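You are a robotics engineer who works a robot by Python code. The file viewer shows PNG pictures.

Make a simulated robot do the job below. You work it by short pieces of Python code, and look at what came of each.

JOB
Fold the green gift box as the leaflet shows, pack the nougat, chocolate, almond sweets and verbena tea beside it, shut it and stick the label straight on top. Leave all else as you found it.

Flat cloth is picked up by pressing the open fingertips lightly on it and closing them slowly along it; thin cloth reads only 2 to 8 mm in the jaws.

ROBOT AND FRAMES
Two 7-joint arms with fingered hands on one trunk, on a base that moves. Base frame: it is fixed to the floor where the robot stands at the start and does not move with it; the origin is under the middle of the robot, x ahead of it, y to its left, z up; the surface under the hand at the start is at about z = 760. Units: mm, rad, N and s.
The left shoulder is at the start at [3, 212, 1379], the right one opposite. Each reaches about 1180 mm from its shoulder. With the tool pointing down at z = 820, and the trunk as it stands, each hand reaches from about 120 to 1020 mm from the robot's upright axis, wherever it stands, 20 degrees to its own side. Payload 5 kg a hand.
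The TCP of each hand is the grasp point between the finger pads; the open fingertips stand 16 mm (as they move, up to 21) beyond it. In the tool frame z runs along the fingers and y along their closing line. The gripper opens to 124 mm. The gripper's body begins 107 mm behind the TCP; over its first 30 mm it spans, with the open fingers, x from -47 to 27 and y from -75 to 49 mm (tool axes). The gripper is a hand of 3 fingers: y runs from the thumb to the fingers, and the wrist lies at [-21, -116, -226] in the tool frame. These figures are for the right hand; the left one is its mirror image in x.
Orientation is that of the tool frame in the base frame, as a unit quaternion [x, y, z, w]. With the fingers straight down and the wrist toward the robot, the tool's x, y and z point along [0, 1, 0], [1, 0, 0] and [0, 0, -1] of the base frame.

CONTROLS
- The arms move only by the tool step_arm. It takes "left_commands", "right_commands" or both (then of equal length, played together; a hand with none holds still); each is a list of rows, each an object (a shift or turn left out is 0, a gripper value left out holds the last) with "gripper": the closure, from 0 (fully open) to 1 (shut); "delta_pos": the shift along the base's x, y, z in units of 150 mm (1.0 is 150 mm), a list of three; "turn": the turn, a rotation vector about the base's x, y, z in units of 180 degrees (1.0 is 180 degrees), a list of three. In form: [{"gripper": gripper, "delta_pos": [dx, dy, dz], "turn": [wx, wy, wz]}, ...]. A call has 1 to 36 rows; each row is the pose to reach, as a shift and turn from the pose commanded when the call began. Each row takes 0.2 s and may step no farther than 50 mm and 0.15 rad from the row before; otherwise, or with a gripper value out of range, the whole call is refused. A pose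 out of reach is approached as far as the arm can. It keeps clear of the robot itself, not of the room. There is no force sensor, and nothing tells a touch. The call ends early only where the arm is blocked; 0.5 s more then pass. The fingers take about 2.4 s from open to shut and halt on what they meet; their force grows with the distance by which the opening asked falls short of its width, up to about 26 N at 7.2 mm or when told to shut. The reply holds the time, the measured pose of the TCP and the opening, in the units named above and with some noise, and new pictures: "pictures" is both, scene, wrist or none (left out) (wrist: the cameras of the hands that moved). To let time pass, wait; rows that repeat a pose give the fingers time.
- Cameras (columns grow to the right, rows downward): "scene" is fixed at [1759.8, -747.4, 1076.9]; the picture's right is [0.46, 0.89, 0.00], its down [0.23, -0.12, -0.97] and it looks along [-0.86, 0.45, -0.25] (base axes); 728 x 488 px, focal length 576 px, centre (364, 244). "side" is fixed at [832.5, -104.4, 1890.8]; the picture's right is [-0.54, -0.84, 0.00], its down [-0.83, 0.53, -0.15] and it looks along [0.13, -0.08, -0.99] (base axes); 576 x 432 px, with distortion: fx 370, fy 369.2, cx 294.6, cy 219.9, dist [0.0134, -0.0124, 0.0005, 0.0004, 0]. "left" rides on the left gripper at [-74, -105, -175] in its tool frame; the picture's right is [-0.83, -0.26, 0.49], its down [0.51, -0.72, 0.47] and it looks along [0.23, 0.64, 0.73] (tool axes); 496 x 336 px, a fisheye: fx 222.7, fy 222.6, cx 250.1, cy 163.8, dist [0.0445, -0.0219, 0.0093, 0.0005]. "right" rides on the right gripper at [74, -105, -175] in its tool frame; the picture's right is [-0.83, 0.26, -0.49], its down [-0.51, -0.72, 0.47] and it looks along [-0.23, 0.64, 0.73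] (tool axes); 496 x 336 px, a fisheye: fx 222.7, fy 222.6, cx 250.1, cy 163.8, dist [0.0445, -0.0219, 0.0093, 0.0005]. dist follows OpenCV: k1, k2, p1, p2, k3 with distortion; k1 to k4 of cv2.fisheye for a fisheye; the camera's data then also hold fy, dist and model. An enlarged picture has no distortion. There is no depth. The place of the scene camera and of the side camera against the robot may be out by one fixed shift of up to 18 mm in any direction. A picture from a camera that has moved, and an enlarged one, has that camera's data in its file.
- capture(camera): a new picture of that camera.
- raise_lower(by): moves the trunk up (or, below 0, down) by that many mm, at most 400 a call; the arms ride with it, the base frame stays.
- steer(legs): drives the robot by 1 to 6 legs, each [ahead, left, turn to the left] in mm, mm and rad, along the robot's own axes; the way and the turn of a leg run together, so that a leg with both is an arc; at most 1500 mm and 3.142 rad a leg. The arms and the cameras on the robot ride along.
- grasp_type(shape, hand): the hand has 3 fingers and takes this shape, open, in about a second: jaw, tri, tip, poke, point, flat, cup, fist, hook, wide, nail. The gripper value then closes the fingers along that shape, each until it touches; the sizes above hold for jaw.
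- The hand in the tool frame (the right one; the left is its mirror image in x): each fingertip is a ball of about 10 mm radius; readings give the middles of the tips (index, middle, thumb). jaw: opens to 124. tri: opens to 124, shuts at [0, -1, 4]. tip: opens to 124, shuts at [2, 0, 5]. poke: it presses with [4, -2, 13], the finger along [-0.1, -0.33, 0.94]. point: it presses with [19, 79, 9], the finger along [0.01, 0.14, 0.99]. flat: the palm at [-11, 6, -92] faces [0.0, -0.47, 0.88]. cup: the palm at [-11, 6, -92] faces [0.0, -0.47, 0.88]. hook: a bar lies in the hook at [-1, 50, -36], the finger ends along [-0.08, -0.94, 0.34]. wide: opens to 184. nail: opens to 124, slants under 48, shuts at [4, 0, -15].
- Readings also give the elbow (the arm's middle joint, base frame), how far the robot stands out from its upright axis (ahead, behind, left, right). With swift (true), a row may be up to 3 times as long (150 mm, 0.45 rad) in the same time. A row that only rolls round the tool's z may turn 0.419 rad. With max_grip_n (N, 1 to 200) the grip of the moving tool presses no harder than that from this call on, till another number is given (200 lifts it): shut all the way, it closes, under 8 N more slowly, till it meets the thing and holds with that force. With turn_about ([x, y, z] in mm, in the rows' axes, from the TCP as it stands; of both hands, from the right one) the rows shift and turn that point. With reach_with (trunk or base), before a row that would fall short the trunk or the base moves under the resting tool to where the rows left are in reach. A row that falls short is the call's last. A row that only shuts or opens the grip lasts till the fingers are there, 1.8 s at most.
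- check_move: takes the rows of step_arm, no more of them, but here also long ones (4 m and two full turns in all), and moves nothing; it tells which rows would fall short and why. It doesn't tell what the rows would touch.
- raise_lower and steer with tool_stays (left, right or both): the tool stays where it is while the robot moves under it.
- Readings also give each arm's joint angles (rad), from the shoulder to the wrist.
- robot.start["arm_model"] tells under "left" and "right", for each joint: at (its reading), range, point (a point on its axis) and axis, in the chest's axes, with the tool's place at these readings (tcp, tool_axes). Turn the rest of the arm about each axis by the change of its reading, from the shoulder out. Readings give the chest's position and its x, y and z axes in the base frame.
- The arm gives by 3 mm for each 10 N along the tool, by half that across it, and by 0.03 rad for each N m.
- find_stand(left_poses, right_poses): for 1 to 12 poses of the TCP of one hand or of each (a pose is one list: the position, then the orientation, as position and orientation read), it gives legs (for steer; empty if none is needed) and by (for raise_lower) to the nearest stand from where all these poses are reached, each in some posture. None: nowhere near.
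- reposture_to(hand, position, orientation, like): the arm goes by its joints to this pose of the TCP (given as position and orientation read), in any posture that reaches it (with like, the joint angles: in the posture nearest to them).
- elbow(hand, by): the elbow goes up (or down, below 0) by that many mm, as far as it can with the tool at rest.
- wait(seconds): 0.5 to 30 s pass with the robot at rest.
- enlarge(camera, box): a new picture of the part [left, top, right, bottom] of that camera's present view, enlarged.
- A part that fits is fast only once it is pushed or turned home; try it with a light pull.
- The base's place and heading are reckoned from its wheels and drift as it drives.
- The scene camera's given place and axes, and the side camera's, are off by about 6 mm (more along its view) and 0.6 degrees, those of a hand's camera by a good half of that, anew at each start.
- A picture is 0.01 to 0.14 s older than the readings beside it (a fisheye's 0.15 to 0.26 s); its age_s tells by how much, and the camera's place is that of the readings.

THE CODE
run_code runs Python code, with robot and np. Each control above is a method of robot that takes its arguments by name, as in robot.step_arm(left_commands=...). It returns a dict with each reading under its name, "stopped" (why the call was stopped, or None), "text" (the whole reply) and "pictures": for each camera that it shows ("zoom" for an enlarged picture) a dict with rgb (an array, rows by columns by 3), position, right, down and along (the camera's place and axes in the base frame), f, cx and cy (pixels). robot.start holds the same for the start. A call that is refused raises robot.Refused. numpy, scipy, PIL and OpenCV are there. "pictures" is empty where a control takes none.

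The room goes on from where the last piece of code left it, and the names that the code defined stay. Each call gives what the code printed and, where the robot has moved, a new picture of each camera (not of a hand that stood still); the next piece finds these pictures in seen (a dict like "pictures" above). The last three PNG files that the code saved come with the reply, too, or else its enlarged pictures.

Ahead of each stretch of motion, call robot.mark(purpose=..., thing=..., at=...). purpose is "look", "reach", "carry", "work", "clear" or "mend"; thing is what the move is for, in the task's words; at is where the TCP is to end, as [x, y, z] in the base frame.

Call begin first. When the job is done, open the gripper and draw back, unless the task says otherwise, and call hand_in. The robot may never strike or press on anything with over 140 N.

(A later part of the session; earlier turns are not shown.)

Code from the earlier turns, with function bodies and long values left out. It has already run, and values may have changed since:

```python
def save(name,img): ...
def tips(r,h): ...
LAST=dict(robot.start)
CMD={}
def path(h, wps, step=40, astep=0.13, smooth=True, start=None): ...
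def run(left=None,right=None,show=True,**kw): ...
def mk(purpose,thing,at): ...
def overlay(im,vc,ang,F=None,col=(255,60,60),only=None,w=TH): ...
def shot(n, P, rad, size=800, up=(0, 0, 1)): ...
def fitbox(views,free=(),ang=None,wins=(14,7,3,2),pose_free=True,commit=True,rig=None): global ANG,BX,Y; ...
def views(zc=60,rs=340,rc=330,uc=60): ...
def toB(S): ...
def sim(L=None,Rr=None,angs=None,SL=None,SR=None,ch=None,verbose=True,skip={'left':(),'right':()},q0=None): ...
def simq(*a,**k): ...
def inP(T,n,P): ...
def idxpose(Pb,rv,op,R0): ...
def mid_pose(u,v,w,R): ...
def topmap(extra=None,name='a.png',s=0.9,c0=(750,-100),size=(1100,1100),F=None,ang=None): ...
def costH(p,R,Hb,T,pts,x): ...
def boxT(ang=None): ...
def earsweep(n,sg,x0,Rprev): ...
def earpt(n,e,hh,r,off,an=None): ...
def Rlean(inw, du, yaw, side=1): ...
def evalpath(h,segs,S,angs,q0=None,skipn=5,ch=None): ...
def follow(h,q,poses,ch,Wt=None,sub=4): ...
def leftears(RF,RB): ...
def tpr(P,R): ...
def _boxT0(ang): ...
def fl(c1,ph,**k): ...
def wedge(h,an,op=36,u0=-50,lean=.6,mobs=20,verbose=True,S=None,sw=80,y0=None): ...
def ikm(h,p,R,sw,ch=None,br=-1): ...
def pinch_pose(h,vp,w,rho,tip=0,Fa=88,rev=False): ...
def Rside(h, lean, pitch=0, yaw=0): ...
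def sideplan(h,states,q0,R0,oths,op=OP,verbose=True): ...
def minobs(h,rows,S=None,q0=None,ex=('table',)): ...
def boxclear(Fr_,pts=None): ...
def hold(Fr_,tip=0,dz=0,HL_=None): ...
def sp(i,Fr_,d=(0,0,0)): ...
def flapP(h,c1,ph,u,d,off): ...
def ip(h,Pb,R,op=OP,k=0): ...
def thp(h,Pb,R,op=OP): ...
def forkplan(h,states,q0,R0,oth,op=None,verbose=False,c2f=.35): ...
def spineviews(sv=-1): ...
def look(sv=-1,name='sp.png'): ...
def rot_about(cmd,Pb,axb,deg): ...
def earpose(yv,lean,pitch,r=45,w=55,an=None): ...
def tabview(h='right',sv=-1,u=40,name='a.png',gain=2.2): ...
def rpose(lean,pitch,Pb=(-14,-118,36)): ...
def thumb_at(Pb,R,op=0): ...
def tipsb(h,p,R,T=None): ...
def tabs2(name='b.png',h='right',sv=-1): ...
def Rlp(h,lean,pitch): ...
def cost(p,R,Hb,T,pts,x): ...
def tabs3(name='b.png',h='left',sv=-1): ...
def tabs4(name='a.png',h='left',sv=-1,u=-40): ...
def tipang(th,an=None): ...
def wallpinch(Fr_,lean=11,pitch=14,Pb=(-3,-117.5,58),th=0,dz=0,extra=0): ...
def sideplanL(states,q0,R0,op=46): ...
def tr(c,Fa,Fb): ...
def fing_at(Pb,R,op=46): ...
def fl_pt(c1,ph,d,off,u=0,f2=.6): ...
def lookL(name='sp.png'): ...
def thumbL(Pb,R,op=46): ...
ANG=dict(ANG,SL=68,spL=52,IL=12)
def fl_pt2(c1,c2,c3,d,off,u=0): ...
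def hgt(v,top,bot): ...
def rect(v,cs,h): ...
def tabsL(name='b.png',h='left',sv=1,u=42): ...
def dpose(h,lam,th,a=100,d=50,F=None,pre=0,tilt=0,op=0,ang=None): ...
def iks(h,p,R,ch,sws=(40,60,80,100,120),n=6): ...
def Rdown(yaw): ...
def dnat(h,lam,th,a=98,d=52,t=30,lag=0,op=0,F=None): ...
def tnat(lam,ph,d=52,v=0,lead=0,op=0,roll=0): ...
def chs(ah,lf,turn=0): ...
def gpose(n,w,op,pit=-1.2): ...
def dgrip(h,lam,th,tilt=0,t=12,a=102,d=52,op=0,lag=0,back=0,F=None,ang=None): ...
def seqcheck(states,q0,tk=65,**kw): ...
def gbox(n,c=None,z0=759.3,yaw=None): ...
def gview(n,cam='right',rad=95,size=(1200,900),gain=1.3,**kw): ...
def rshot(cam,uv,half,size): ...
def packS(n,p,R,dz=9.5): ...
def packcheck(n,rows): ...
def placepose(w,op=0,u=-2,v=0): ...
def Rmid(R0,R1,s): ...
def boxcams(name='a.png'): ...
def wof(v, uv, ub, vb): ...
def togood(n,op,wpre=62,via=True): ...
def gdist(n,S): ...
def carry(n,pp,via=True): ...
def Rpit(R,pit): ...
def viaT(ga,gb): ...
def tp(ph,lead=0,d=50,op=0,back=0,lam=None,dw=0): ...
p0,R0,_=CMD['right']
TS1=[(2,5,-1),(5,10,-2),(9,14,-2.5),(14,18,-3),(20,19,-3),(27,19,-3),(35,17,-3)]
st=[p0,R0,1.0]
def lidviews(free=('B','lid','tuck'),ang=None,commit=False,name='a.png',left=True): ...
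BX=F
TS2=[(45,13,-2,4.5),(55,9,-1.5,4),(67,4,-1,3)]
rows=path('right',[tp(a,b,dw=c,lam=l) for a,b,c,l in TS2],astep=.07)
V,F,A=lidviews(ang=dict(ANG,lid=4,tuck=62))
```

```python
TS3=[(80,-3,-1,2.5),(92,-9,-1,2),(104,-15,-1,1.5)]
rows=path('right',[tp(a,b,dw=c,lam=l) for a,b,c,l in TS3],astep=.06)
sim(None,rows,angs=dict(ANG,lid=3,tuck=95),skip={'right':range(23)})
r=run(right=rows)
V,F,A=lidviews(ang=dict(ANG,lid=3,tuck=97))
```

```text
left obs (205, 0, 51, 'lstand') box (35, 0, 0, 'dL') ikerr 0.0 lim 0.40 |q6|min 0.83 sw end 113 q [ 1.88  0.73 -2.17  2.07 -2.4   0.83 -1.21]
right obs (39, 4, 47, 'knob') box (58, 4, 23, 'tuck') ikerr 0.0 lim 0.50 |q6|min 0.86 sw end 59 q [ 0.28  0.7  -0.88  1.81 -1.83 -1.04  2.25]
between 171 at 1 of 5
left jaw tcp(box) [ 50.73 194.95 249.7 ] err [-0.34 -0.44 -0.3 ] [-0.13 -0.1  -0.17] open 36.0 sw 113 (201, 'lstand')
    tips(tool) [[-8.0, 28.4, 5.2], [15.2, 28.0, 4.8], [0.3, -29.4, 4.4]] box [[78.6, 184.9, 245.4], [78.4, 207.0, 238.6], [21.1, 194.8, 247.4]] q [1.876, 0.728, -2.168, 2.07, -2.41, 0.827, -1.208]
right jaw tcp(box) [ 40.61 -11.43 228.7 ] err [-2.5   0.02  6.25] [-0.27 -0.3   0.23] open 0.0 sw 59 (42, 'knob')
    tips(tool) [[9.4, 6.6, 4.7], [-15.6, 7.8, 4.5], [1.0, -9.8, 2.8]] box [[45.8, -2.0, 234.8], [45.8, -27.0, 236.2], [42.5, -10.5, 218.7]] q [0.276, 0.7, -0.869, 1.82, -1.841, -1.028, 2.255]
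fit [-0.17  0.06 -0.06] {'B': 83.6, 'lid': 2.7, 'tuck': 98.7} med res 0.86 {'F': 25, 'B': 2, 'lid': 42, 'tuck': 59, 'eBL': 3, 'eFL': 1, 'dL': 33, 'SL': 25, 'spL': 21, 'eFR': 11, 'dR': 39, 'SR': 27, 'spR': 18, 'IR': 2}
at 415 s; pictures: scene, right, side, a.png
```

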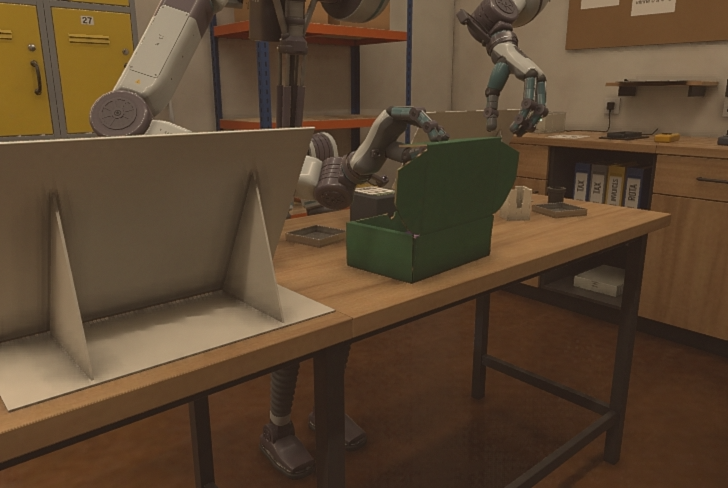

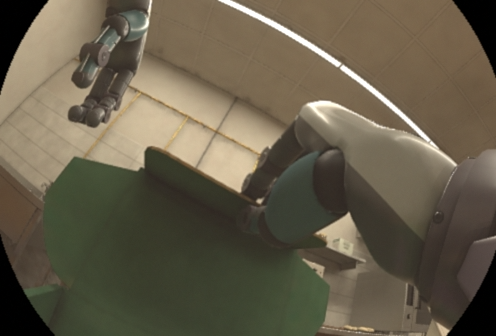

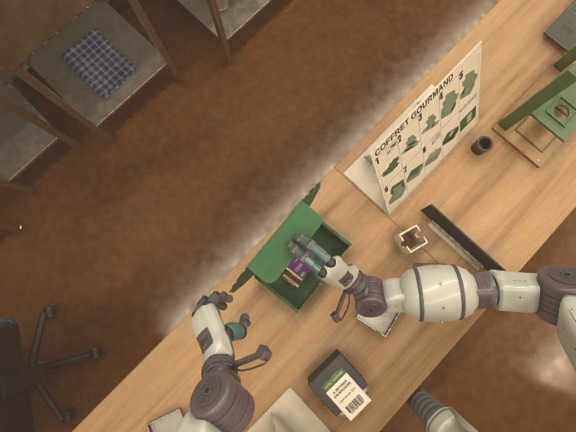

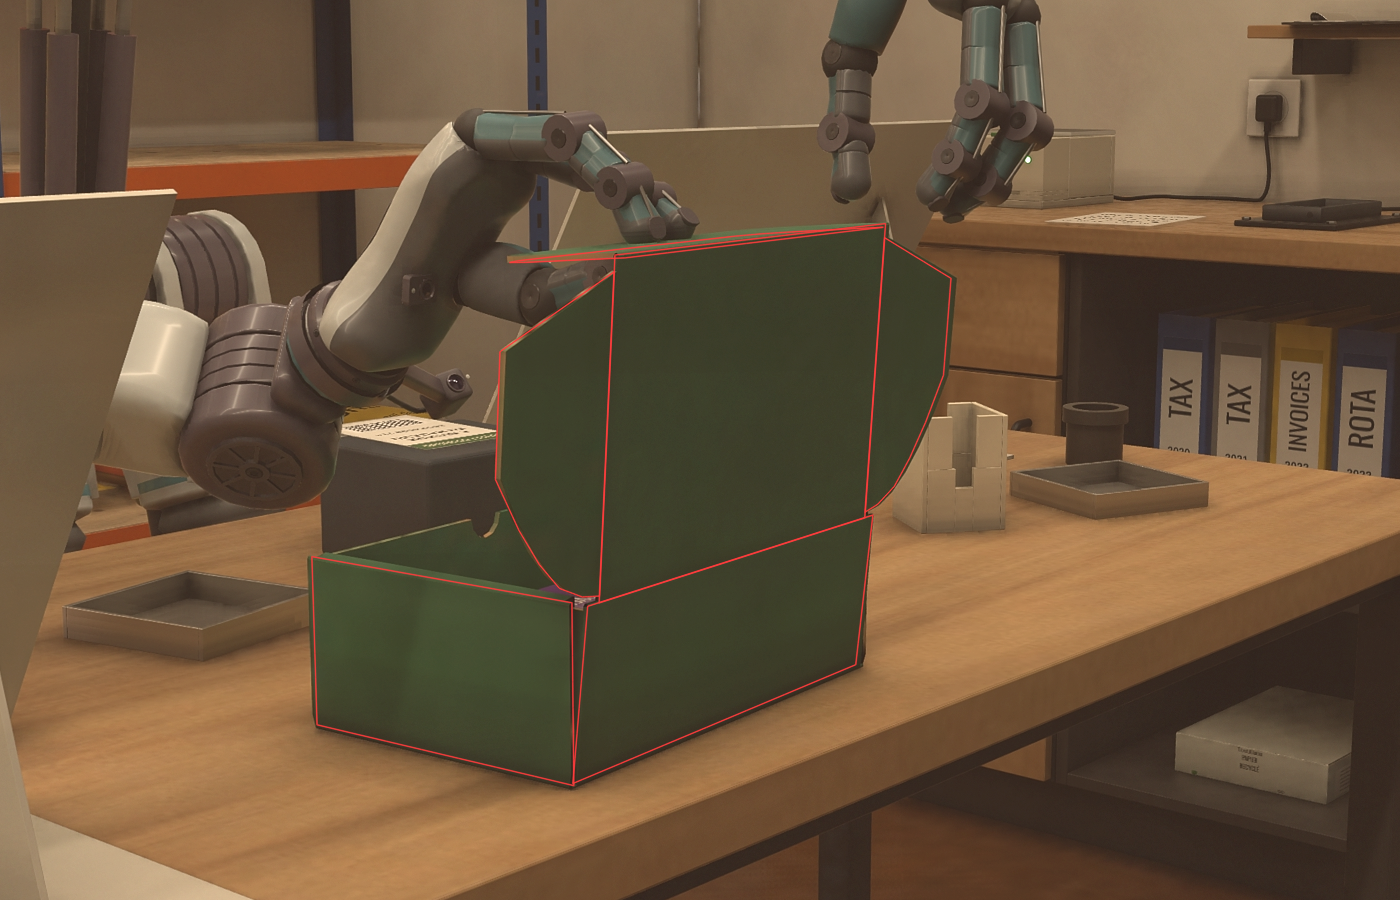

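```python
ANG.update(B=85,lid=1,tuck=65)
w1=tp(88,-8,op=30,lam=1.5);w2=tp(72,-4,op=58,lam=1,back=12);w3=tp(68,-6,op=58,lam=1,back=52)
preR=dgrip('right',0,0,t=20,op=40,back=48);preL=dgrip('left',0,0,t=20,op=40,back=48)
w4=[BX.w([-15,-120,290]),Rmid(w3[1],preR[1],.55),1-46/124];w5=[BX.w([55,-185,262]),Rmid(w3[1],preR[1],.92),1-40/124]
Rr=path('right',[w1,w2,w3,w4,w5,preR],step=36);print(len(Rr),BX.b(preR[0]),BX.b(preL[0]))
Lp=path('left',[[BX.w([80,190,246]),preL[1],1-40/124],preL],step=14);L=[CMD['left']]*(len(Rr)-len(Lp))+Lp
for tk in(55,78): sim(L,Rr[5:],angs=dict(ANG,tuck=tk))
q=sim(L,Rr,verbose=False);print(q)
```

```text
17 [  97.21 -179.79  232.33] [ 97.21 179.79 232.33]
left obs (205, 0, 51, 'lstand') box (28, 16, 16, 'dL') ikerr 0.0 lim 0.40 |q6|min 0.75 sw end 113 q [ 1.84  0.67 -2.15  1.93 -2.35  0.75 -1.23]
right obs (86, 11, 30, 'leaflet') box (10, 0, 0, 'tuck') ikerr 0.0 lim 0.16 |q6|min 0.74 sw end 76 q [ 0.89  1.05 -0.88  1.71  1.24 -0.95  0.56]
between 169 at 1 of 17
left obs (205, 0, 51, 'lstand') box (28, 16, 16, 'dL') ikerr 0.0 lim 0.40 |q6|min 0.75 sw end 113 q [ 1.84  0.67 -2.15  1.93 -2.35  0.75 -1.23]
right obs (86, 11, 30, 'leaflet') box (16, 0, 16, 'tuck') ikerr 0.0 lim 0.16 |q6|min 0.74 sw end 76 q [ 0.89  1.05 -0.88  1.71  1.24 -0.95  0.56]
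between 169 at 1 of 17
{'left': array([ 1.84,  0.67, -2.15,  1.93, -2.35,  0.75, -1.23]), 'right': array([ 0.91,  1.06, -0.9 ,  1.71,  1.24, -0.94,  0.56])}
at 415 s; pictures: none, as the robot has not moved
```

```python
mk('reach','dust flaps of the lid',dgrip('right',0,0,t=20)[0])
r=run(left=L,right=Rr)
V,F,A=lidviews(free=('B','lid','tuck','dL','dR'),ang=dict(ANG,lid=1,tuck=65),commit=True)
save('b.png',overlay(V[0]['rgb'],V[0],ANG,BX,only=['lid','tuck','dL','dR'])[350:1000,100:1300])
```

```text
left jaw tcp(box) [ 98.18 179.49 232.9 ] err [ 0.97 -0.29  0.57] [-0.04 -0.18 -0.13] open 38.9 sw 113 (227, 'lstand')
    tips(tool) [[-8.4, 28.7, 5.7], [15.3, 30.6, 5.2], [0.5, -30.5, 5.0]] box [[126.5, 169.6, 228.0], [127.8, 192.0, 220.2], [67.4, 178.3, 230.6]] q [1.831, 0.674, -2.145, 1.923, -2.349, 0.752, -1.237]
right jaw tcp(box) [  97.41 -182.74  234.4 ] err [ 0.2  -2.96  2.07] [ 0.   -0.05  0.34] open 40.6 sw 76 (87, 'leaflet')
    tips(tool) [[9.1, 28.6, 4.9], [-15.9, 30.2, 4.7], [0.3, -31.5, 2.5]] box [[125.7, -172.4, 230.4], [126.7, -195.9, 222.0], [65.8, -181.8, 234.9]] q [0.902, 1.054, -0.885, 1.705, 1.248, -0.946, 0.552]
fit [ 2.46 -0.38 -0.27] {'B': 85.8, 'lid': 1.9, 'tuck': 63.1, 'dL': -0.1, 'dR': -1.2} med res 0.59 {'F': 37, 'B': 4, 'lid': 34, 'tuck': 61, 'eBL': 1, 'eFL': 6, 'dL': 23, 'SL': 25, 'spL': 21, 'eFR': 11, 'dR': 24, 'SR': 28, 'spR': 18, 'IR': 2}
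at 419 s; pictures: scene, right, left, side, a.png, b.png
```

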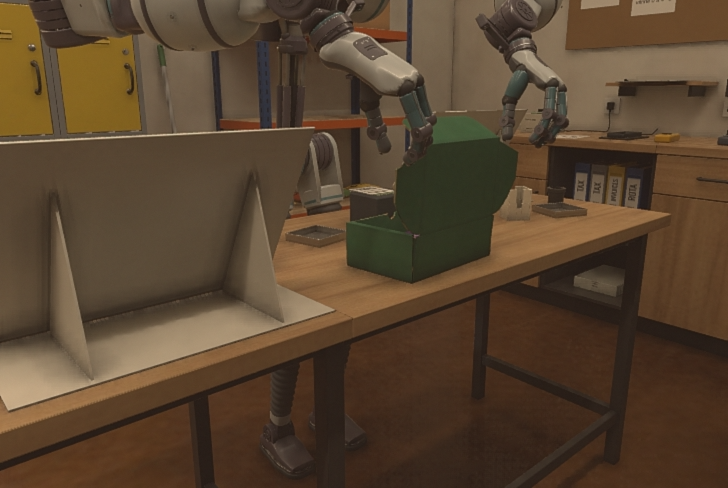

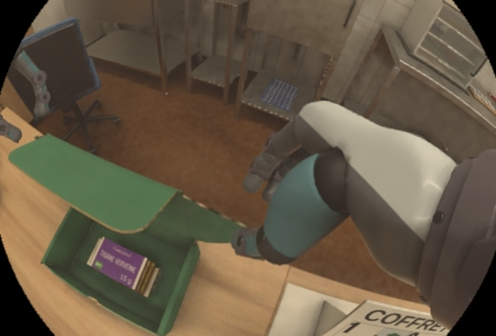

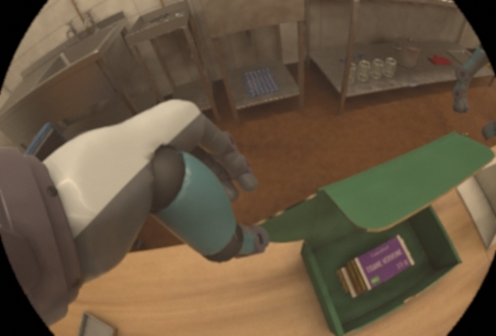

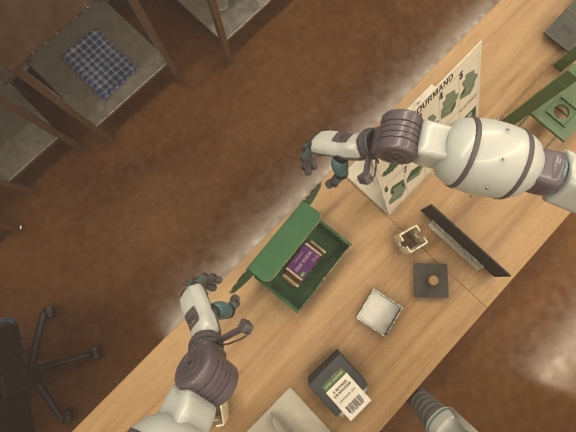

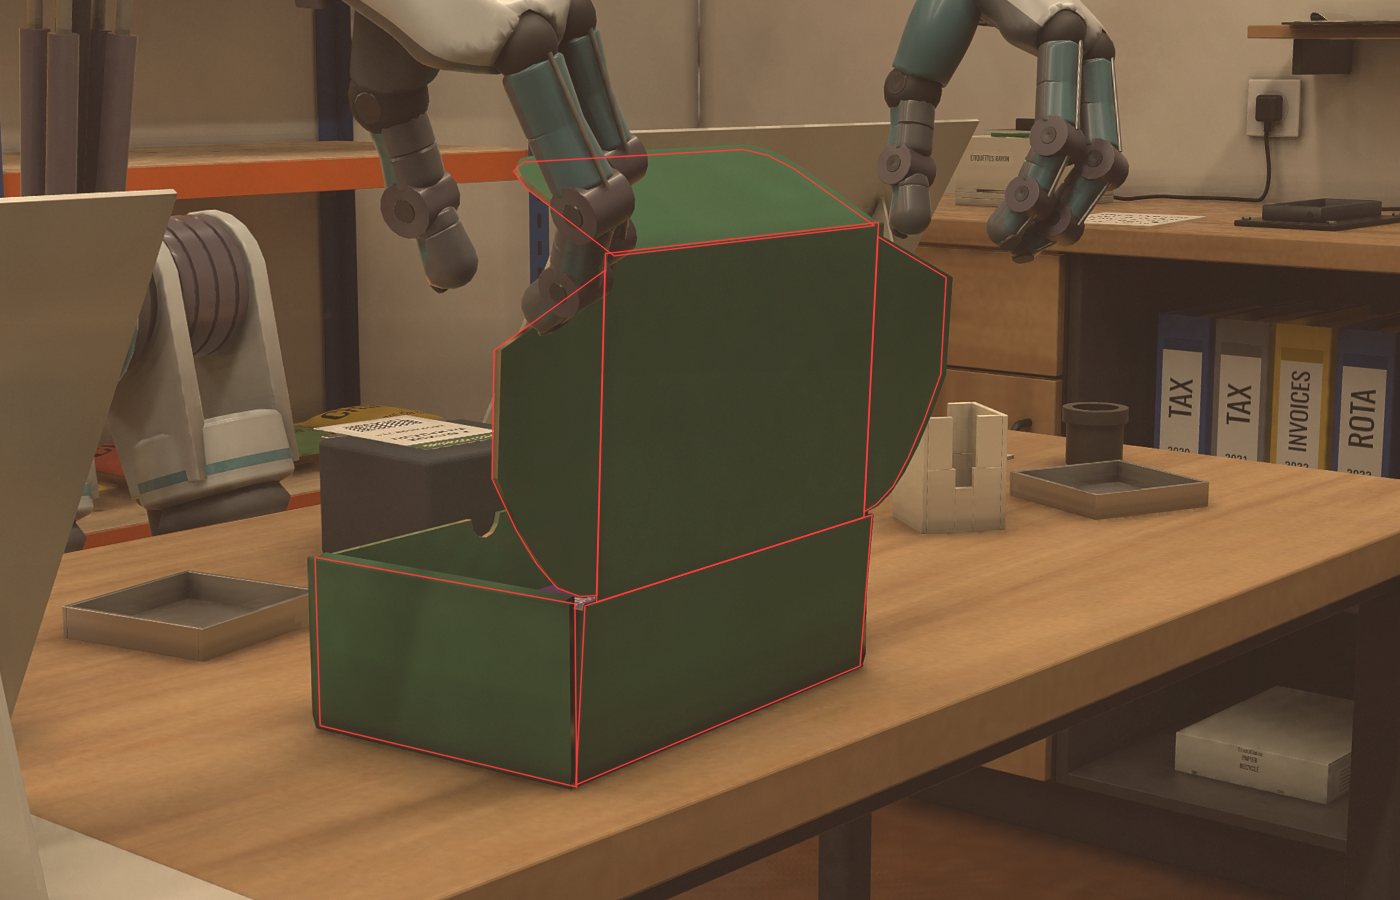

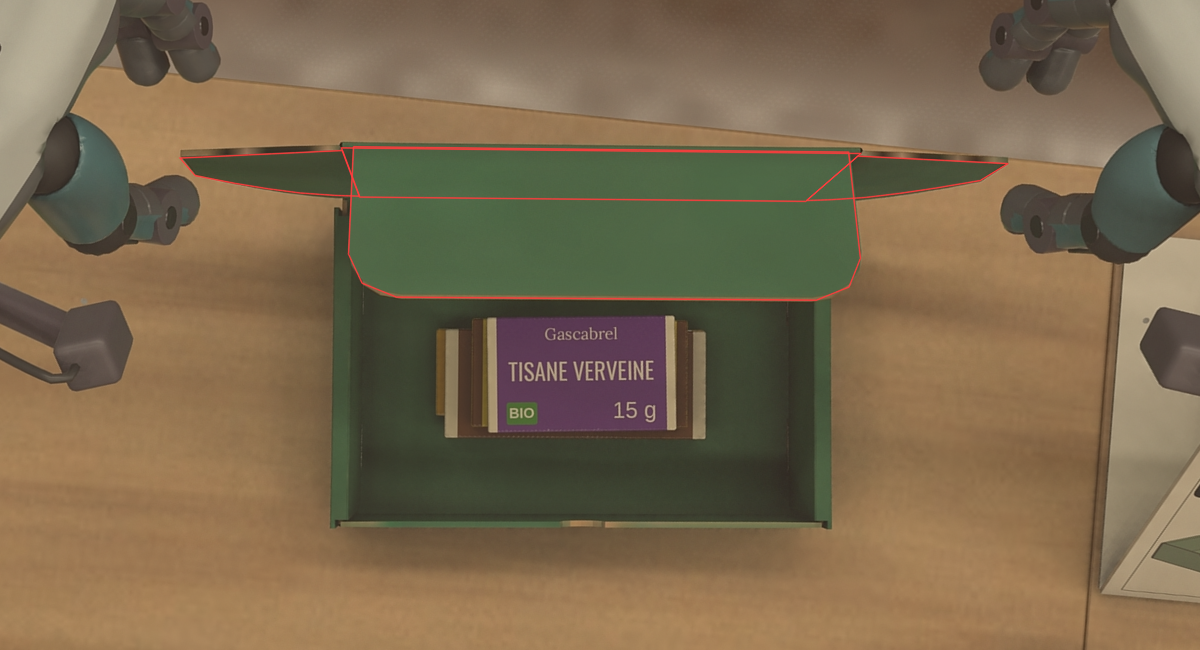

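```python
ANG.update(dL=0,dR=0);L0=ANG['lid'];print(ANG['B'],L0)
q0={h:np.array(LAST[h+'_joint angles']) for h in('left','right')}
for t,tl,a,d in[(20,30,104,49),(26,30,104,50),(20,38,104,49)]:
    print(t,tl)
    seqcheck([(L0,0,0,t),(L0,30,3,t),(L0,45,10*tl/36,t),(L0,60,19*tl/36,t),(L0,78,29*tl/36,t),(L0,96,tl,t),(18,95,tl,t),(34,95,tl,t),(48,95,tl,t)],q0,tk=63,a=a,d=d)
```

```text
85.76142381558944 1.8548974717978128
20 30
lam 1 th 0 tilt 0 | l e0 sw111 q5-7 [-2.5  0.8 -1.1] ob 169 table box 8 s18 dL | r e0 sw77 q5-7 [ 1.1 -0.8  0.6] ob 55 leaflet box 8 s18 dR | btw 267
lam 1 th 30 tilt 3 | l e0 sw106 q5-7 [-2.5  1.3 -0.7] ob 170 table box 7 s18 dL | r e0 sw75 q5-7 [ 0.7 -1.1  1.4] ob 75 leaflet box 7 s18 dR | btw 155
lam 1 th 45 tilt 8 | l e0 sw103 q5-7 [-2.3  1.4 -0.5] ob 170 table box 5 s18 dL | r e0 sw72 q5-7 [ 0.6 -1.3  1.6] ob 69 leaflet box 5 s18 dR | btw 128
lam 1 th 60 tilt 15 | l e0 sw99 q5-7 [-2.2  1.4 -0.4] ob 169 table box 3 s18 dL | r e0 sw69 q5-7 [ 0.7 -1.5  1.8] ob 66 leaflet box 3 s18 dR | btw 132
lam 1 th 78 tilt 24 | l e0 sw95 q5-7 [-2.2  1.5 -0.1] ob 167 table box 2 s18 dL | r e0 sw65 q5-7 [ 0.7 -1.6  2.1] ob 72 leaflet box 2 s18 dR | btw 151
lam 1 th 96 tilt 30 | l e0 sw91 q5-7 [-2.1  1.5  0.1] ob 166 table box -4 s20 tuck | r e0 sw61 q5-7 [ 0.7 -1.7  2.4] ob 92 leaflet box -4 s20 tuck | btw 104
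lam 18 th 95 tilt 30 | l e0 sw93 q5-7 [-2.5  1.6  0.4] ob 115 lstand box -3 s20 tuck | r e0 sw66 q5-7 [ 0.4 -1.4  2.5] ob 93 leaflet box -3 s20 tuck | btw 108
lam 34 th 95 tilt 30 | l e0 sw94 q5-7 [-2.8  1.7  0.6] ob 45 lstand box -3 s20 tuck | r e0 sw70 q5-7 [ 0.  -1.1  2.7] ob 95 leaflet box -3 s20 tuck | btw 108
lam 48 th 95 tilt 30 | l e0 sw116 q5-7 [-2.8  1.8  1. ] ob 46 lstand box -3 s20 tuck | r e0 sw69 q5-7 [-0.4 -0.9  2.9] ob 83 rcup box -3 s20 tuck | btw 105
26 30
lam 1 th 0 tilt 0 | l e0 sw109 q5-7 [-2.6  0.7 -1.1] ob 168 table box 8 s18 dL | r e0 sw78 q5-7 [ 1.3 -0.8  0.5] ob 39 leaflet box 8 s18 dR | btw 285
lam 1 th 30 tilt 3 | l e0 sw102 q5-7 [-2.6  1.2 -0.7] ob 157 lstand box 7 s18 dL | r e0 sw76 q5-7 [ 0.7 -1.   1.4] ob 64 leaflet box 7 s18 dR | btw 195
lam 1 th 45 tilt 8 | l e0 sw99 q5-7 [-2.5  1.4 -0.5] ob 160 lstand box 5 s18 dL | r e0 sw73 q5-7 [ 0.6 -1.2  1.7] ob 60 leaflet box 5 s18 dR | btw 162
lam 1 th 60 tilt 15 | l e0 sw95 q5-7 [-2.4  1.5 -0.3] ob 162 lstand box 3 s18 dL | r e0 sw70 q5-7 [ 0.6 -1.3  1.9] ob 60 leaflet box 3 s18 dR | btw 156
lam 1 th 78 tilt 24 | l e0 sw91 q5-7 [-2.3  1.5 -0.1] ob 160 lstand box 2 s18 dL | r e0 sw66 q5-7 [ 0.6 -1.5  2.1] ob 70 leaflet box 2 s18 dR | btw 161
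lam 1 th 96 tilt 30 | l e0 sw87 q5-7 [-2.3  1.6  0.2] ob 159 lstand box 1 s18 dL | r e0 sw61 q5-7 [ 0.6 -1.6  2.4] ob 93 leaflet box 1 s18 dR | btw 100
lam 18 th 95 tilt 30 | l e0 sw88 q5-7 [-2.7  1.7  0.4] ob 87 lstand box 1 s18 dL | r e0 sw67 q5-7 [ 0.3 -1.3  2.5] ob 95 leaflet box 1 s18 dR | btw 105
lam 34 th 95 tilt 30 | l e0 sw104 q5-7 [-2.8  1.8  0.8] ob 52 lstand box 1 s18 dL | r e0 sw69 q5-7 [-0.2 -1.   2.8] ob 96 leaflet box 1 s18 dR | btw 102
lam 48 th 95 tilt 30 | l e0 sw121 q5-7 [-2.8  1.9  1.1] ob 50 lstand box 1 s18 dL | r e0 sw61 q5-7 [-0.6 -0.8  3. ] ob 76 rcup box 1 s18 dR | btw 100
20 38
lam 1 th 0 tilt 0 | l e0 sw111 q5-7 [-2.5  0.8 -1.1] ob 169 table box 8 s18 dL | r e0 sw77 q5-7 [ 1.1 -0.8  0.6] ob 55 leaflet box 8 s18 dR | btw 267
lam 1 th 30 tilt 3 | l e0 sw106 q5-7 [-2.5  1.3 -0.7] ob 170 table box 7 s18 dL | r e0 sw75 q5-7 [ 0.7 -1.1  1.4] ob 75 leaflet box 7 s18 dR | btw 155
lam 1 th 45 tilt 10 | l e0 sw102 q5-7 [-2.3  1.4 -0.6] ob 169 table box 5 s18 dL | r e0 sw72 q5-7 [ 0.7 -1.3  1.6] ob 68 leaflet box 5 s18 dR | btw 141
lam 1 th 60 tilt 20 | l e0 sw99 q5-7 [-2.2  1.4 -0.4] ob 168 table box 2 s18 dL | r e0 sw69 q5-7 [ 0.8 -1.4  1.8] ob 62 leaflet box 2 s18 dR | btw 160
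lam 1 th 78 tilt 30 | l e0 sw95 q5-7 [-2.2  1.4 -0.2] ob 165 table box 1 s18 dL | r e0 sw66 q5-7 [ 0.8 -1.5  2. ] ob 65 leaflet box 1 s18 dR | btw 199
lam 1 th 96 tilt 38 | l e0 sw91 q5-7 [-2.2  1.4  0.1] ob 161 table box 1 s18 dL | r e0 sw63 q5-7 [ 0.8 -1.5  2.3] ob 81 leaflet box 1 s18 dR | btw 167
lam 18 th 95 tilt 38 | l e0 sw92 q5-7 [-2.6  1.5  0.3] ob 98 lstand box 1 s18 dL | r e0 sw69 q5-7 [ 0.5 -1.2  2.4] ob 82 leaflet box 1 s18 dR | btw 168
lam 34 th 95 tilt 38 | l e0 sw111 q5-7 [-2.8  1.5  0.8] ob 58 lstand box 1 s18 dL | r e0 sw72 q5-7 [ 0.1 -0.9  2.6] ob 82 leaflet box 1 s18 dR | btw 168
lam 48 th 95 tilt 38 | l e6 sw127 q5-7 [-2.8  1.7  1.1] ob 51 lstand box 1 s18 dL | r e0 sw67 q5-7 [-0.3 -0.7  2.8] ob 79 leaflet box 1 s18 dR | btw 157
at 419 s; pictures: none, as the robot has not moved
```

```python
DK=dict(t=20,a=104,d=49)
def dg(h,lam,th,tilt=0,dw=0,**kw):
    a=dgrip(h,lam,th,tilt,**{**DK,**kw});a[0]=a[0]+[0,0,dw];return a
rows={}
for h in('left','right'):
    a=dg(h,L0,0,op=22);s=[a[0],a[1],1.0]
    rows[h]=path(h,[dg(h,L0,0,op=34,back=22),a],step=18)+[a]
r=run(left=rows['left'],right=rows['right'],max_grip_n=200)
T=boxT()
for h,nn in(('left','dL'),('right','dR')): print(inP(T,nn,toB(np.c_[tips(LAST,h),np.zeros(3)])).round(1))
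V,F,A=lidviews(free=('B','lid','tuck'));save('b.png',V[0]['rgb'][350:1000,100:1300])
```

```text
left jaw tcp(box) [ 87.23 160.   188.6 ] err [-0.24 -0.37 -1.19] [ 0.11 -0.29  0.43] open 20.3 sw 111 (191, 'lstand')
    tips(tool) [[-8.4, 20.9, 4.7], [16.1, 21.3, 4.4], [-0.7, -22.1, 4.3]] box [[108.1, 150.7, 186.3], [108.1, 173.8, 178.2], [65.0, 157.7, 185.6]] q [1.73, 0.634, -2.121, 1.913, -2.529, 0.803, -1.126]
right jaw tcp(box) [  86.63 -161.13  191.6 ] err [-0.84 -0.76  1.81] [ 0.21  0.15 -0.08] open 20.1 sw 77 (56, 'leaflet')
    tips(tool) [[9.1, 20.4, 5.6], [-14.7, 21.3, 5.8], [0.4, -21.7, 3.8]] box [[106.9, -150.7, 188.6], [107.4, -172.9, 180.1], [64.8, -159.4, 189.1]] q [0.826, 1.045, -0.897, 1.744, 1.134, -0.848, 0.623]
[[263.1 150.7 -19.4]
 [255.  173.8 -19.7]
 [260.6 157.7  23.6]]
[[ 265.4 -150.7  -18.1]
 [ 257.  -172.9  -19. ]
 [ 264.2 -159.4   24. ]]
fit [-0.08  0.08  0.06] {'B': 85.5, 'lid': 2.2, 'tuck': 63.1} med res 0.65 {'F': 37, 'B': 4, 'lid': 33, 'tuck': 64, 'eBL': 1, 'eFL': 6, 'dL': 10, 'SL': 25, 'spL': 21, 'eFR': 11, 'dR': 15, 'SR': 28, 'spR': 19, 'IR': 2}
at 421 s; pictures: scene, right, left, side, a.png, b.png
```

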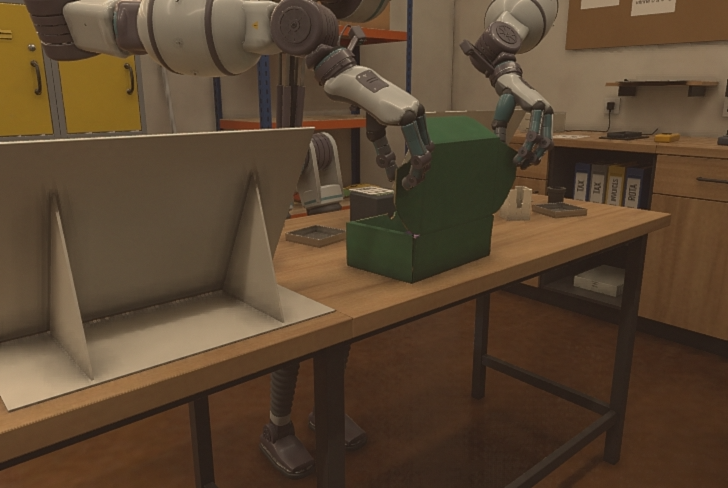

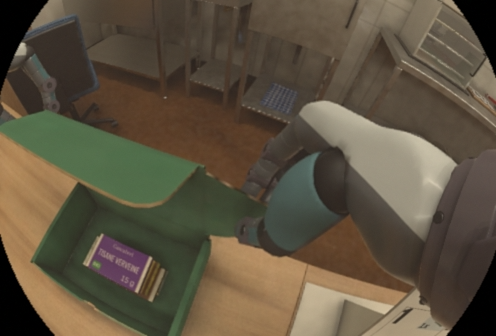

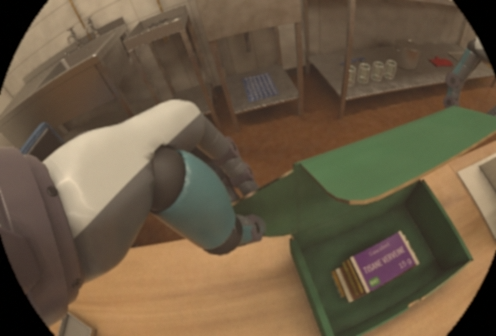

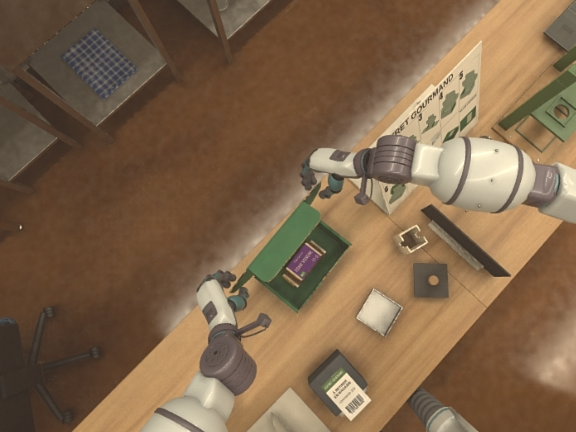

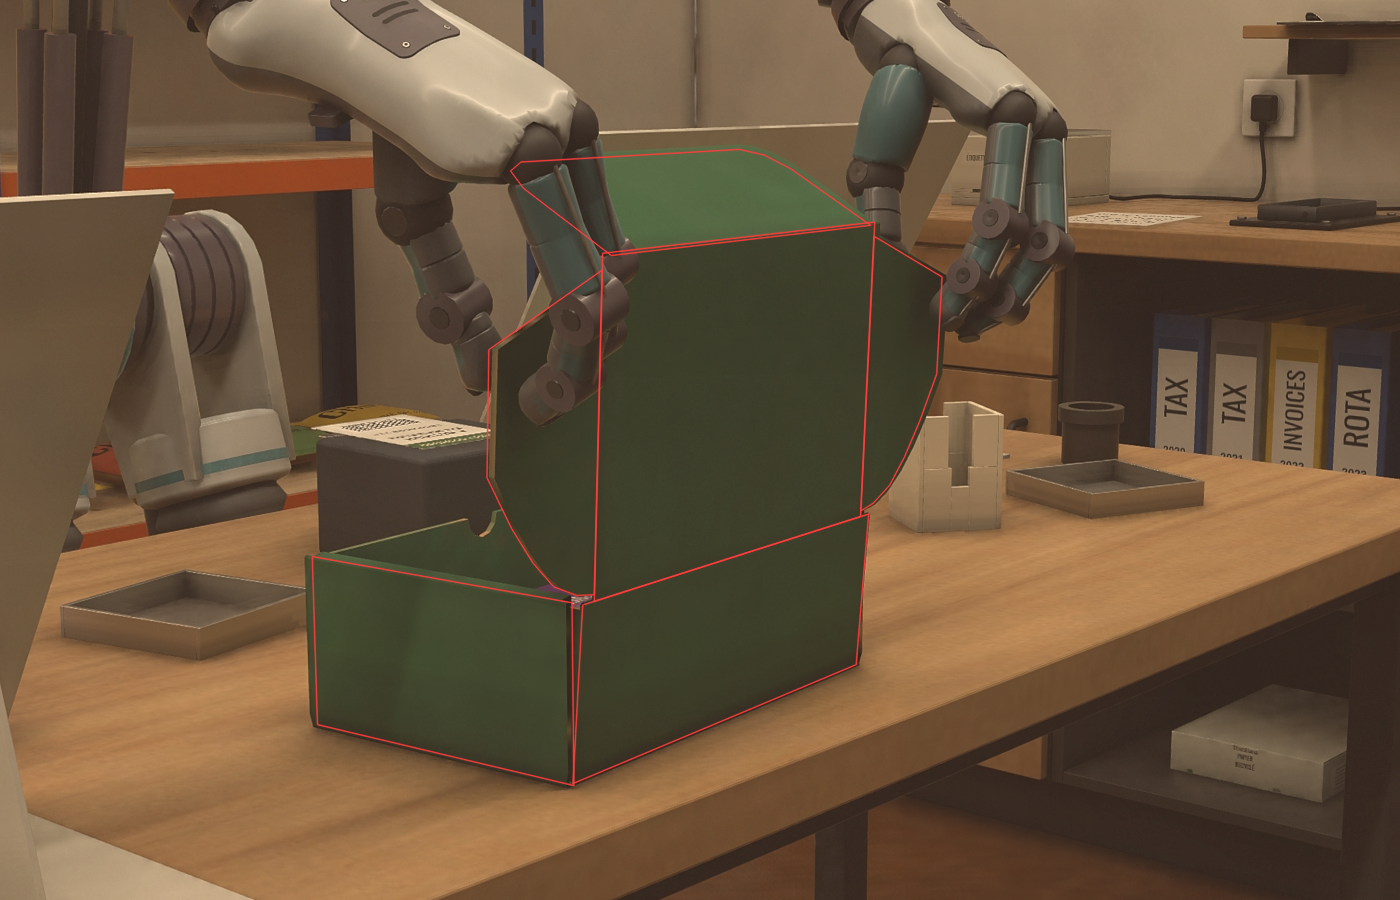

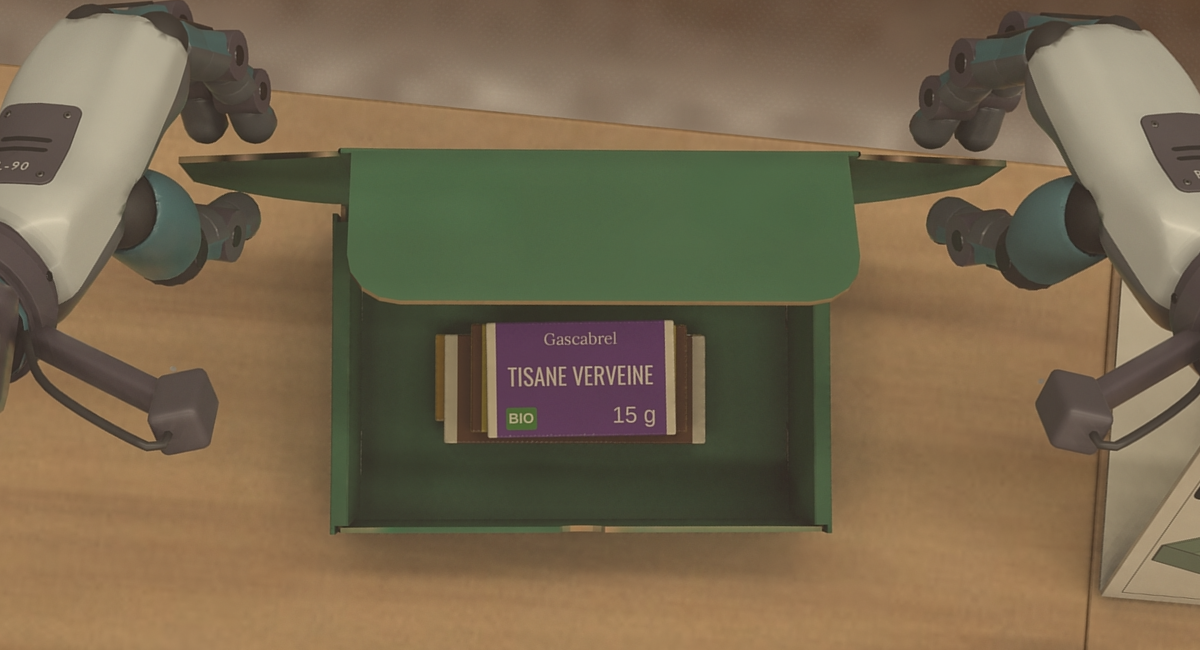

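```python
def both(states,astep=.08,step=20,start=None):
    out={}
    for h in('left','right'):
        out[h]=path(h,[dg(h,*s[:3],**(s[3] if len(s)>3 else {})) for s in states],astep=astep,step=step,start=None if start is None else start[h])
    return out
st={h:[CMD[h][0],CMD[h][1],1.0] for h in('left','right')}
S1=[(L0,5,0,dict(lag=-5,dw=-1.5)),(L0,14,0,dict(lag=-9,dw=-2)),(L0,26,2,dict(lag=-8,dw=-2)),(L0,38,6,dict(lag=-4,dw=-1.5)),(L0,48,11,dict(lag=0,dw=-1))]
B_=both(S1,start=st);print(len(B_['left']),len(B_['right']))
mk('work','dust flaps of the lid',dg('right',48,95,35)[0])
r=run(left=[st['left']]*2+B_['left'],right=[st['right']]*2+B_['right'])
V,F,A=lidviews(free=('B','lid','tuck','dL','dR'),ang=dict(ANG,dL=42,dR=42));save('b.png',overlay(V[0]['rgb'],V[0],A,F,only=['dL','dR'])[350:1000,100:1300])
```

```text
11 11
left jaw tcp(box) [ 50.19 147.27 189.2 ] err [-0.4   3.02 -1.06] [ 0.37 -0.23  0.39] open 0.0 sw 101 (185, 'lstand')
    tips(tool) [[-11.8, 6.3, 4.4], [16.0, 9.0, 4.6], [0.1, -10.0, 3.7]] box [[63.4, 142.7, 187.5], [45.4, 161.9, 178.1], [43.5, 139.1, 187.7]] q [1.6, 0.517, -1.929, 1.948, -2.318, 1.403, -0.524]
right jaw tcp(box) [  52.35 -147.27  193.6 ] err [ 1.76 -3.01  3.34] [-0.1  -0.43 -0.49] open 0.0 sw 70 (65, 'leaflet')
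    tips(tool) [[7.7, 8.0, 5.0], [-14.6, 9.7, 4.2], [-0.9, -9.6, 3.6]] box [[63.9, -146.2, 189.8], [49.0, -161.6, 183.1], [45.4, -139.9, 191.9]] q [0.719, 0.974, -0.801, 1.958, 0.656, -1.344, 1.632]
fit [ 0.15 -0.84  0.01] {'B': 89.8, 'lid': -3.8, 'tuck': 65.7, 'dL': 212.2, 'dR': 54.7} med res 0.55 {'F': 29, 'lid': 44, 'tuck': 72, 'eFL': 6, 'dL': 32, 'SL': 19, 'spL': 9, 'eFR': 13, 'dR': 8, 'SR': 27, 'spR': 16, 'B': 2, 'eBL': 4, 'IR': 2}
at 425 s; pictures: scene, right, left, side, a.png, b.png
```

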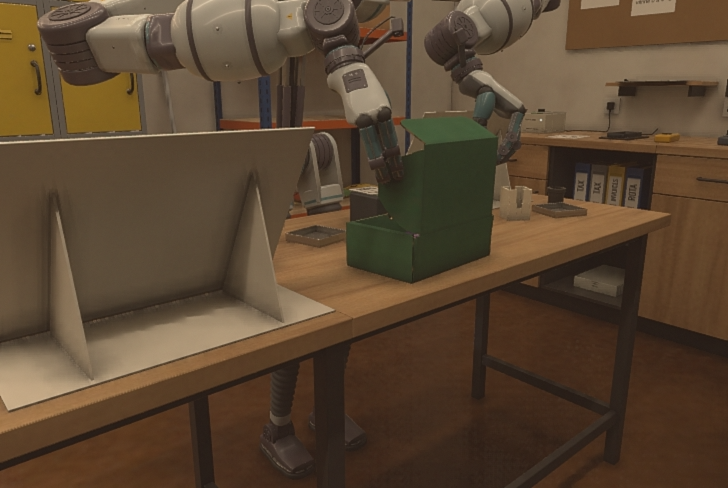

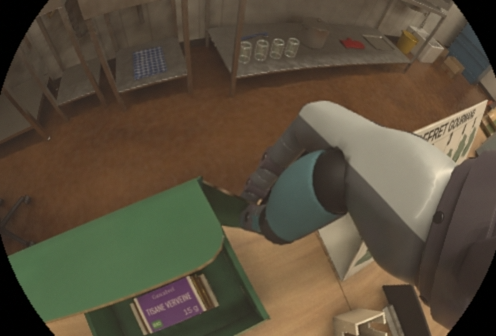

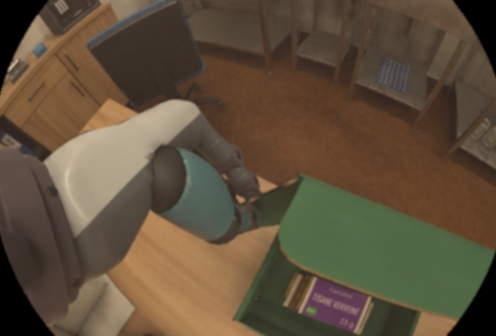

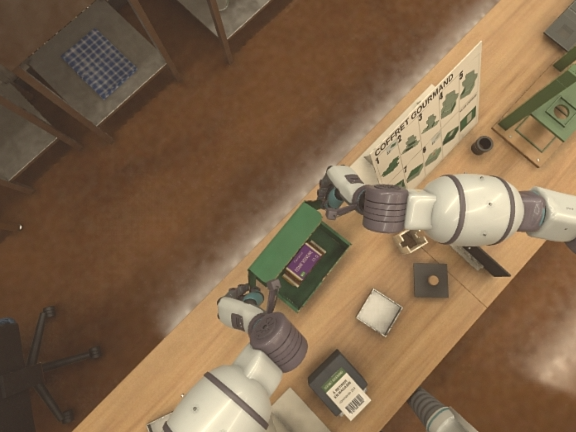

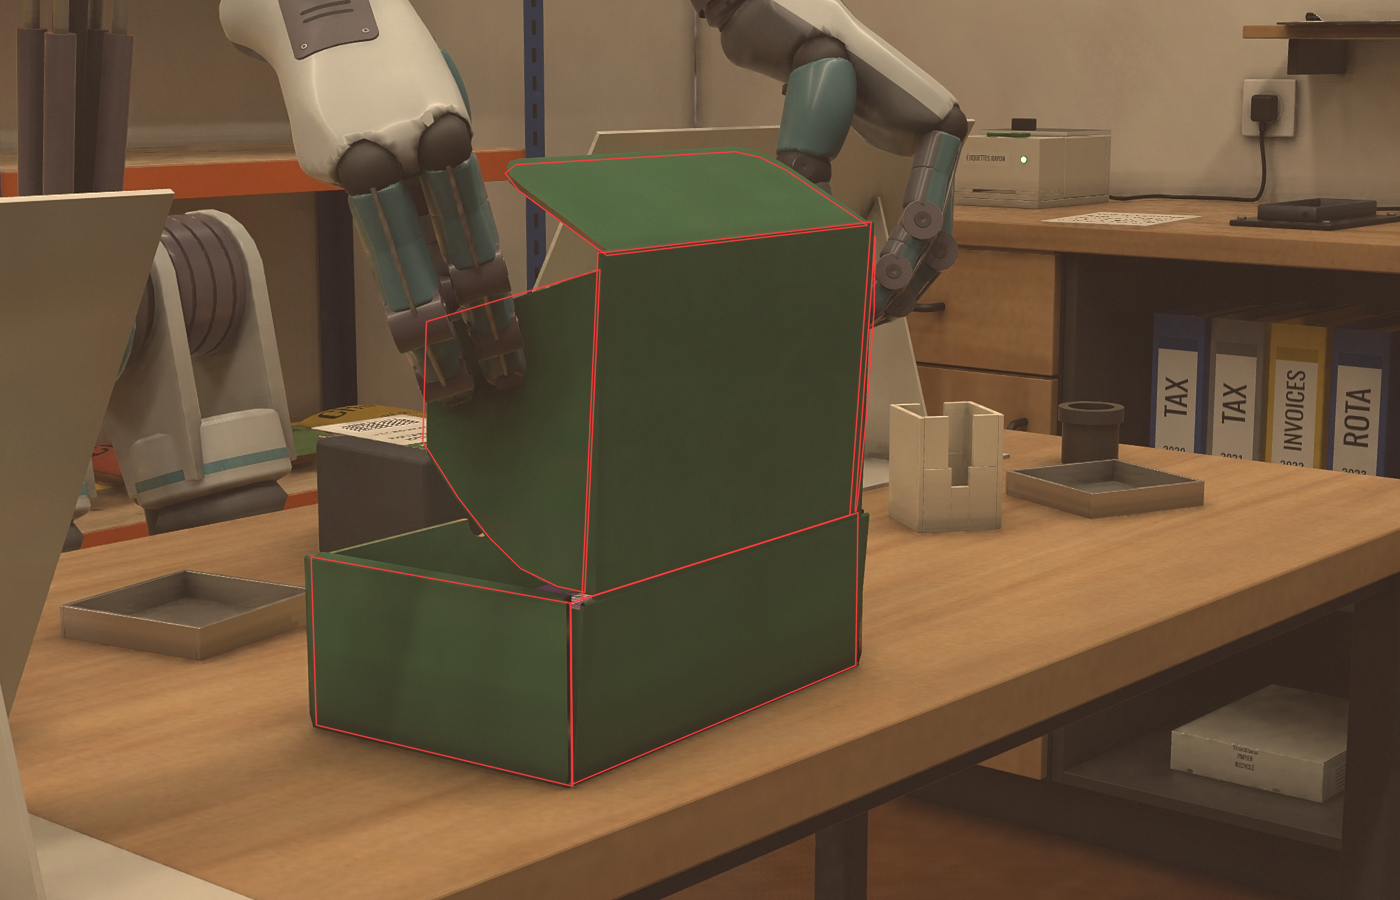

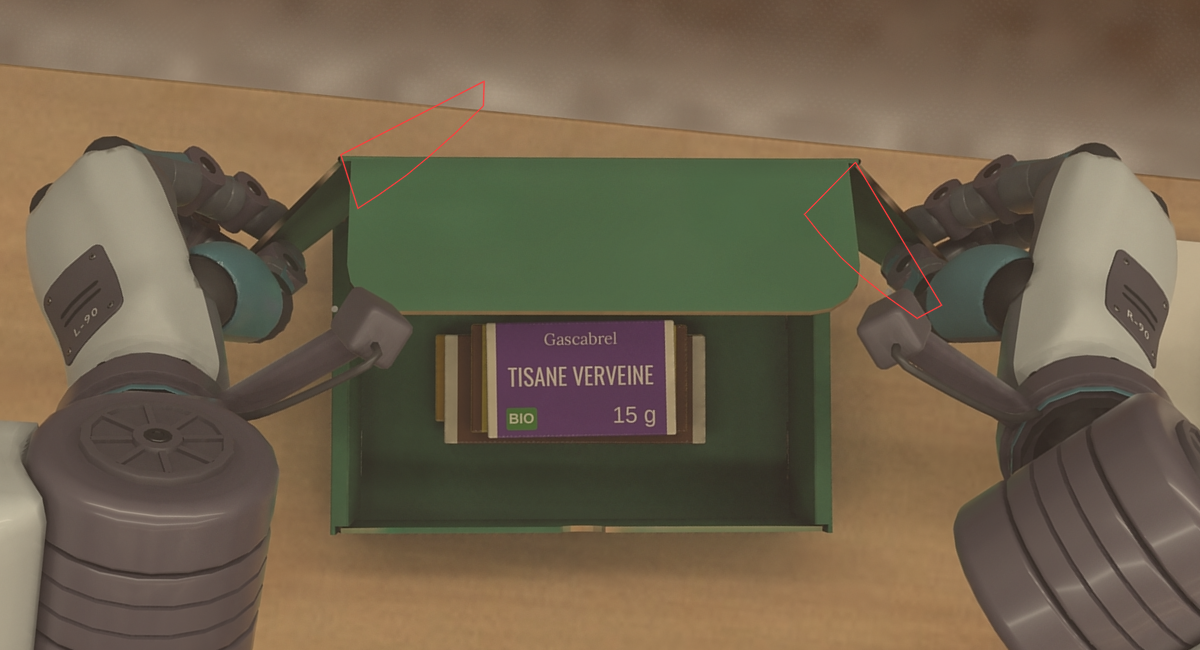

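```python
S2=[(L0,60,18,dict(dw=-.5)),(L0,78,28),(L0,97,35)]
B_=both(S2);print(len(B_['left']),len(B_['right']))
sim(B_['left'],B_['right'],angs=dict(ANG,dL=90,dR=90),skip={'left':range(19),'right':range(19)})
r=run(left=B_['left'],right=B_['right'])
def flapviews(lam,th=92,name='b.png'):
    an=dict(ANG,lid=lam,dL=th,dR=th);ims=[]
    for h,sv in(('left',1),('right',-1)):
        v=shot(h,BX.w([45,sv*112,110]),75,size=(900,900));ims.append(overlay(np.clip(v['rgb']*1.6,0,255).astype(np.uint8),v,an,BX,only=['dL' if sv>0 else 'dR','spL' if sv>0 else 'spR']))
    save(name,np.hstack(ims))
flapviews(L0,90)
V,F,A=lidviews(free=('B','lid','tuck'),ang=dict(ANG,dL=90,dR=90));save('c.png',V[0]['rgb'][350:1000,100:1300])
```

```text
11 11
left obs (177, 10, 47, 'lstand') box (2, 10, 20, 'tuck') ikerr 0.0 lim 0.53 |q6|min 1.40 sw end 89 q [ 1.44  0.49 -1.72  1.91 -2.17  1.48  0.14]
right obs (64, 1, 15, 'leaflet') box (2, 10, 20, 'tuck') ikerr 0.0 lim 0.40 |q6|min 1.38 sw end 61 q [ 0.63  0.85 -0.66  1.98  0.75 -1.61  2.34]
between 138 at 0 of 11
left jaw tcp(box) [ 37.41 112.43 188.9 ] err [-0.05  6.26 -2.3 ] [ 2.77  0.13 -0.  ] open 0.6 sw 90 (180, 'lstand')
    tips(tool) [[-9.7, 5.9, 4.1], [15.1, 10.3, 4.0], [0.5, -13.7, 3.7]] box [[48.3, 116.4, 185.6], [25.1, 117.8, 175.9], [37.1, 98.7, 192.6]] q [1.456, 0.471, -1.733, 1.897, -2.157, 1.513, 0.134]
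right jaw tcp(box) [  38.58 -110.83  193.1 ] err [ 1.12 -4.66  1.9 ] [-2.16 -0.11 -0.44] open 0.0 sw 61 (85, 'leaflet')
    tips(tool) [[9.1, 7.3, 5.0], [-15.1, 12.1, 5.4], [0.8, -14.2, 4.5]] box [[49.3, -115.6, 188.2], [26.9, -116.8, 177.9], [39.8, -96.5, 197.0]] q [0.654, 0.845, -0.682, 1.986, 0.719, -1.634, 2.356]
fit [ 4.16 -0.45  0.21] {'B': 86.4, 'lid': 1.9, 'tuck': 61.6} med res 0.61 {'F': 29, 'lid': 64, 'tuck': 81, 'dL': 21, 'dR': 8, 'SR': 19, 'spR': 11, 'B': 3, 'eBL': 5, 'SL': 1, 'eFR': 8, 'IR': 2}
at 428 s; pictures: scene, right, left, side, b.png, a.png, c.png
```

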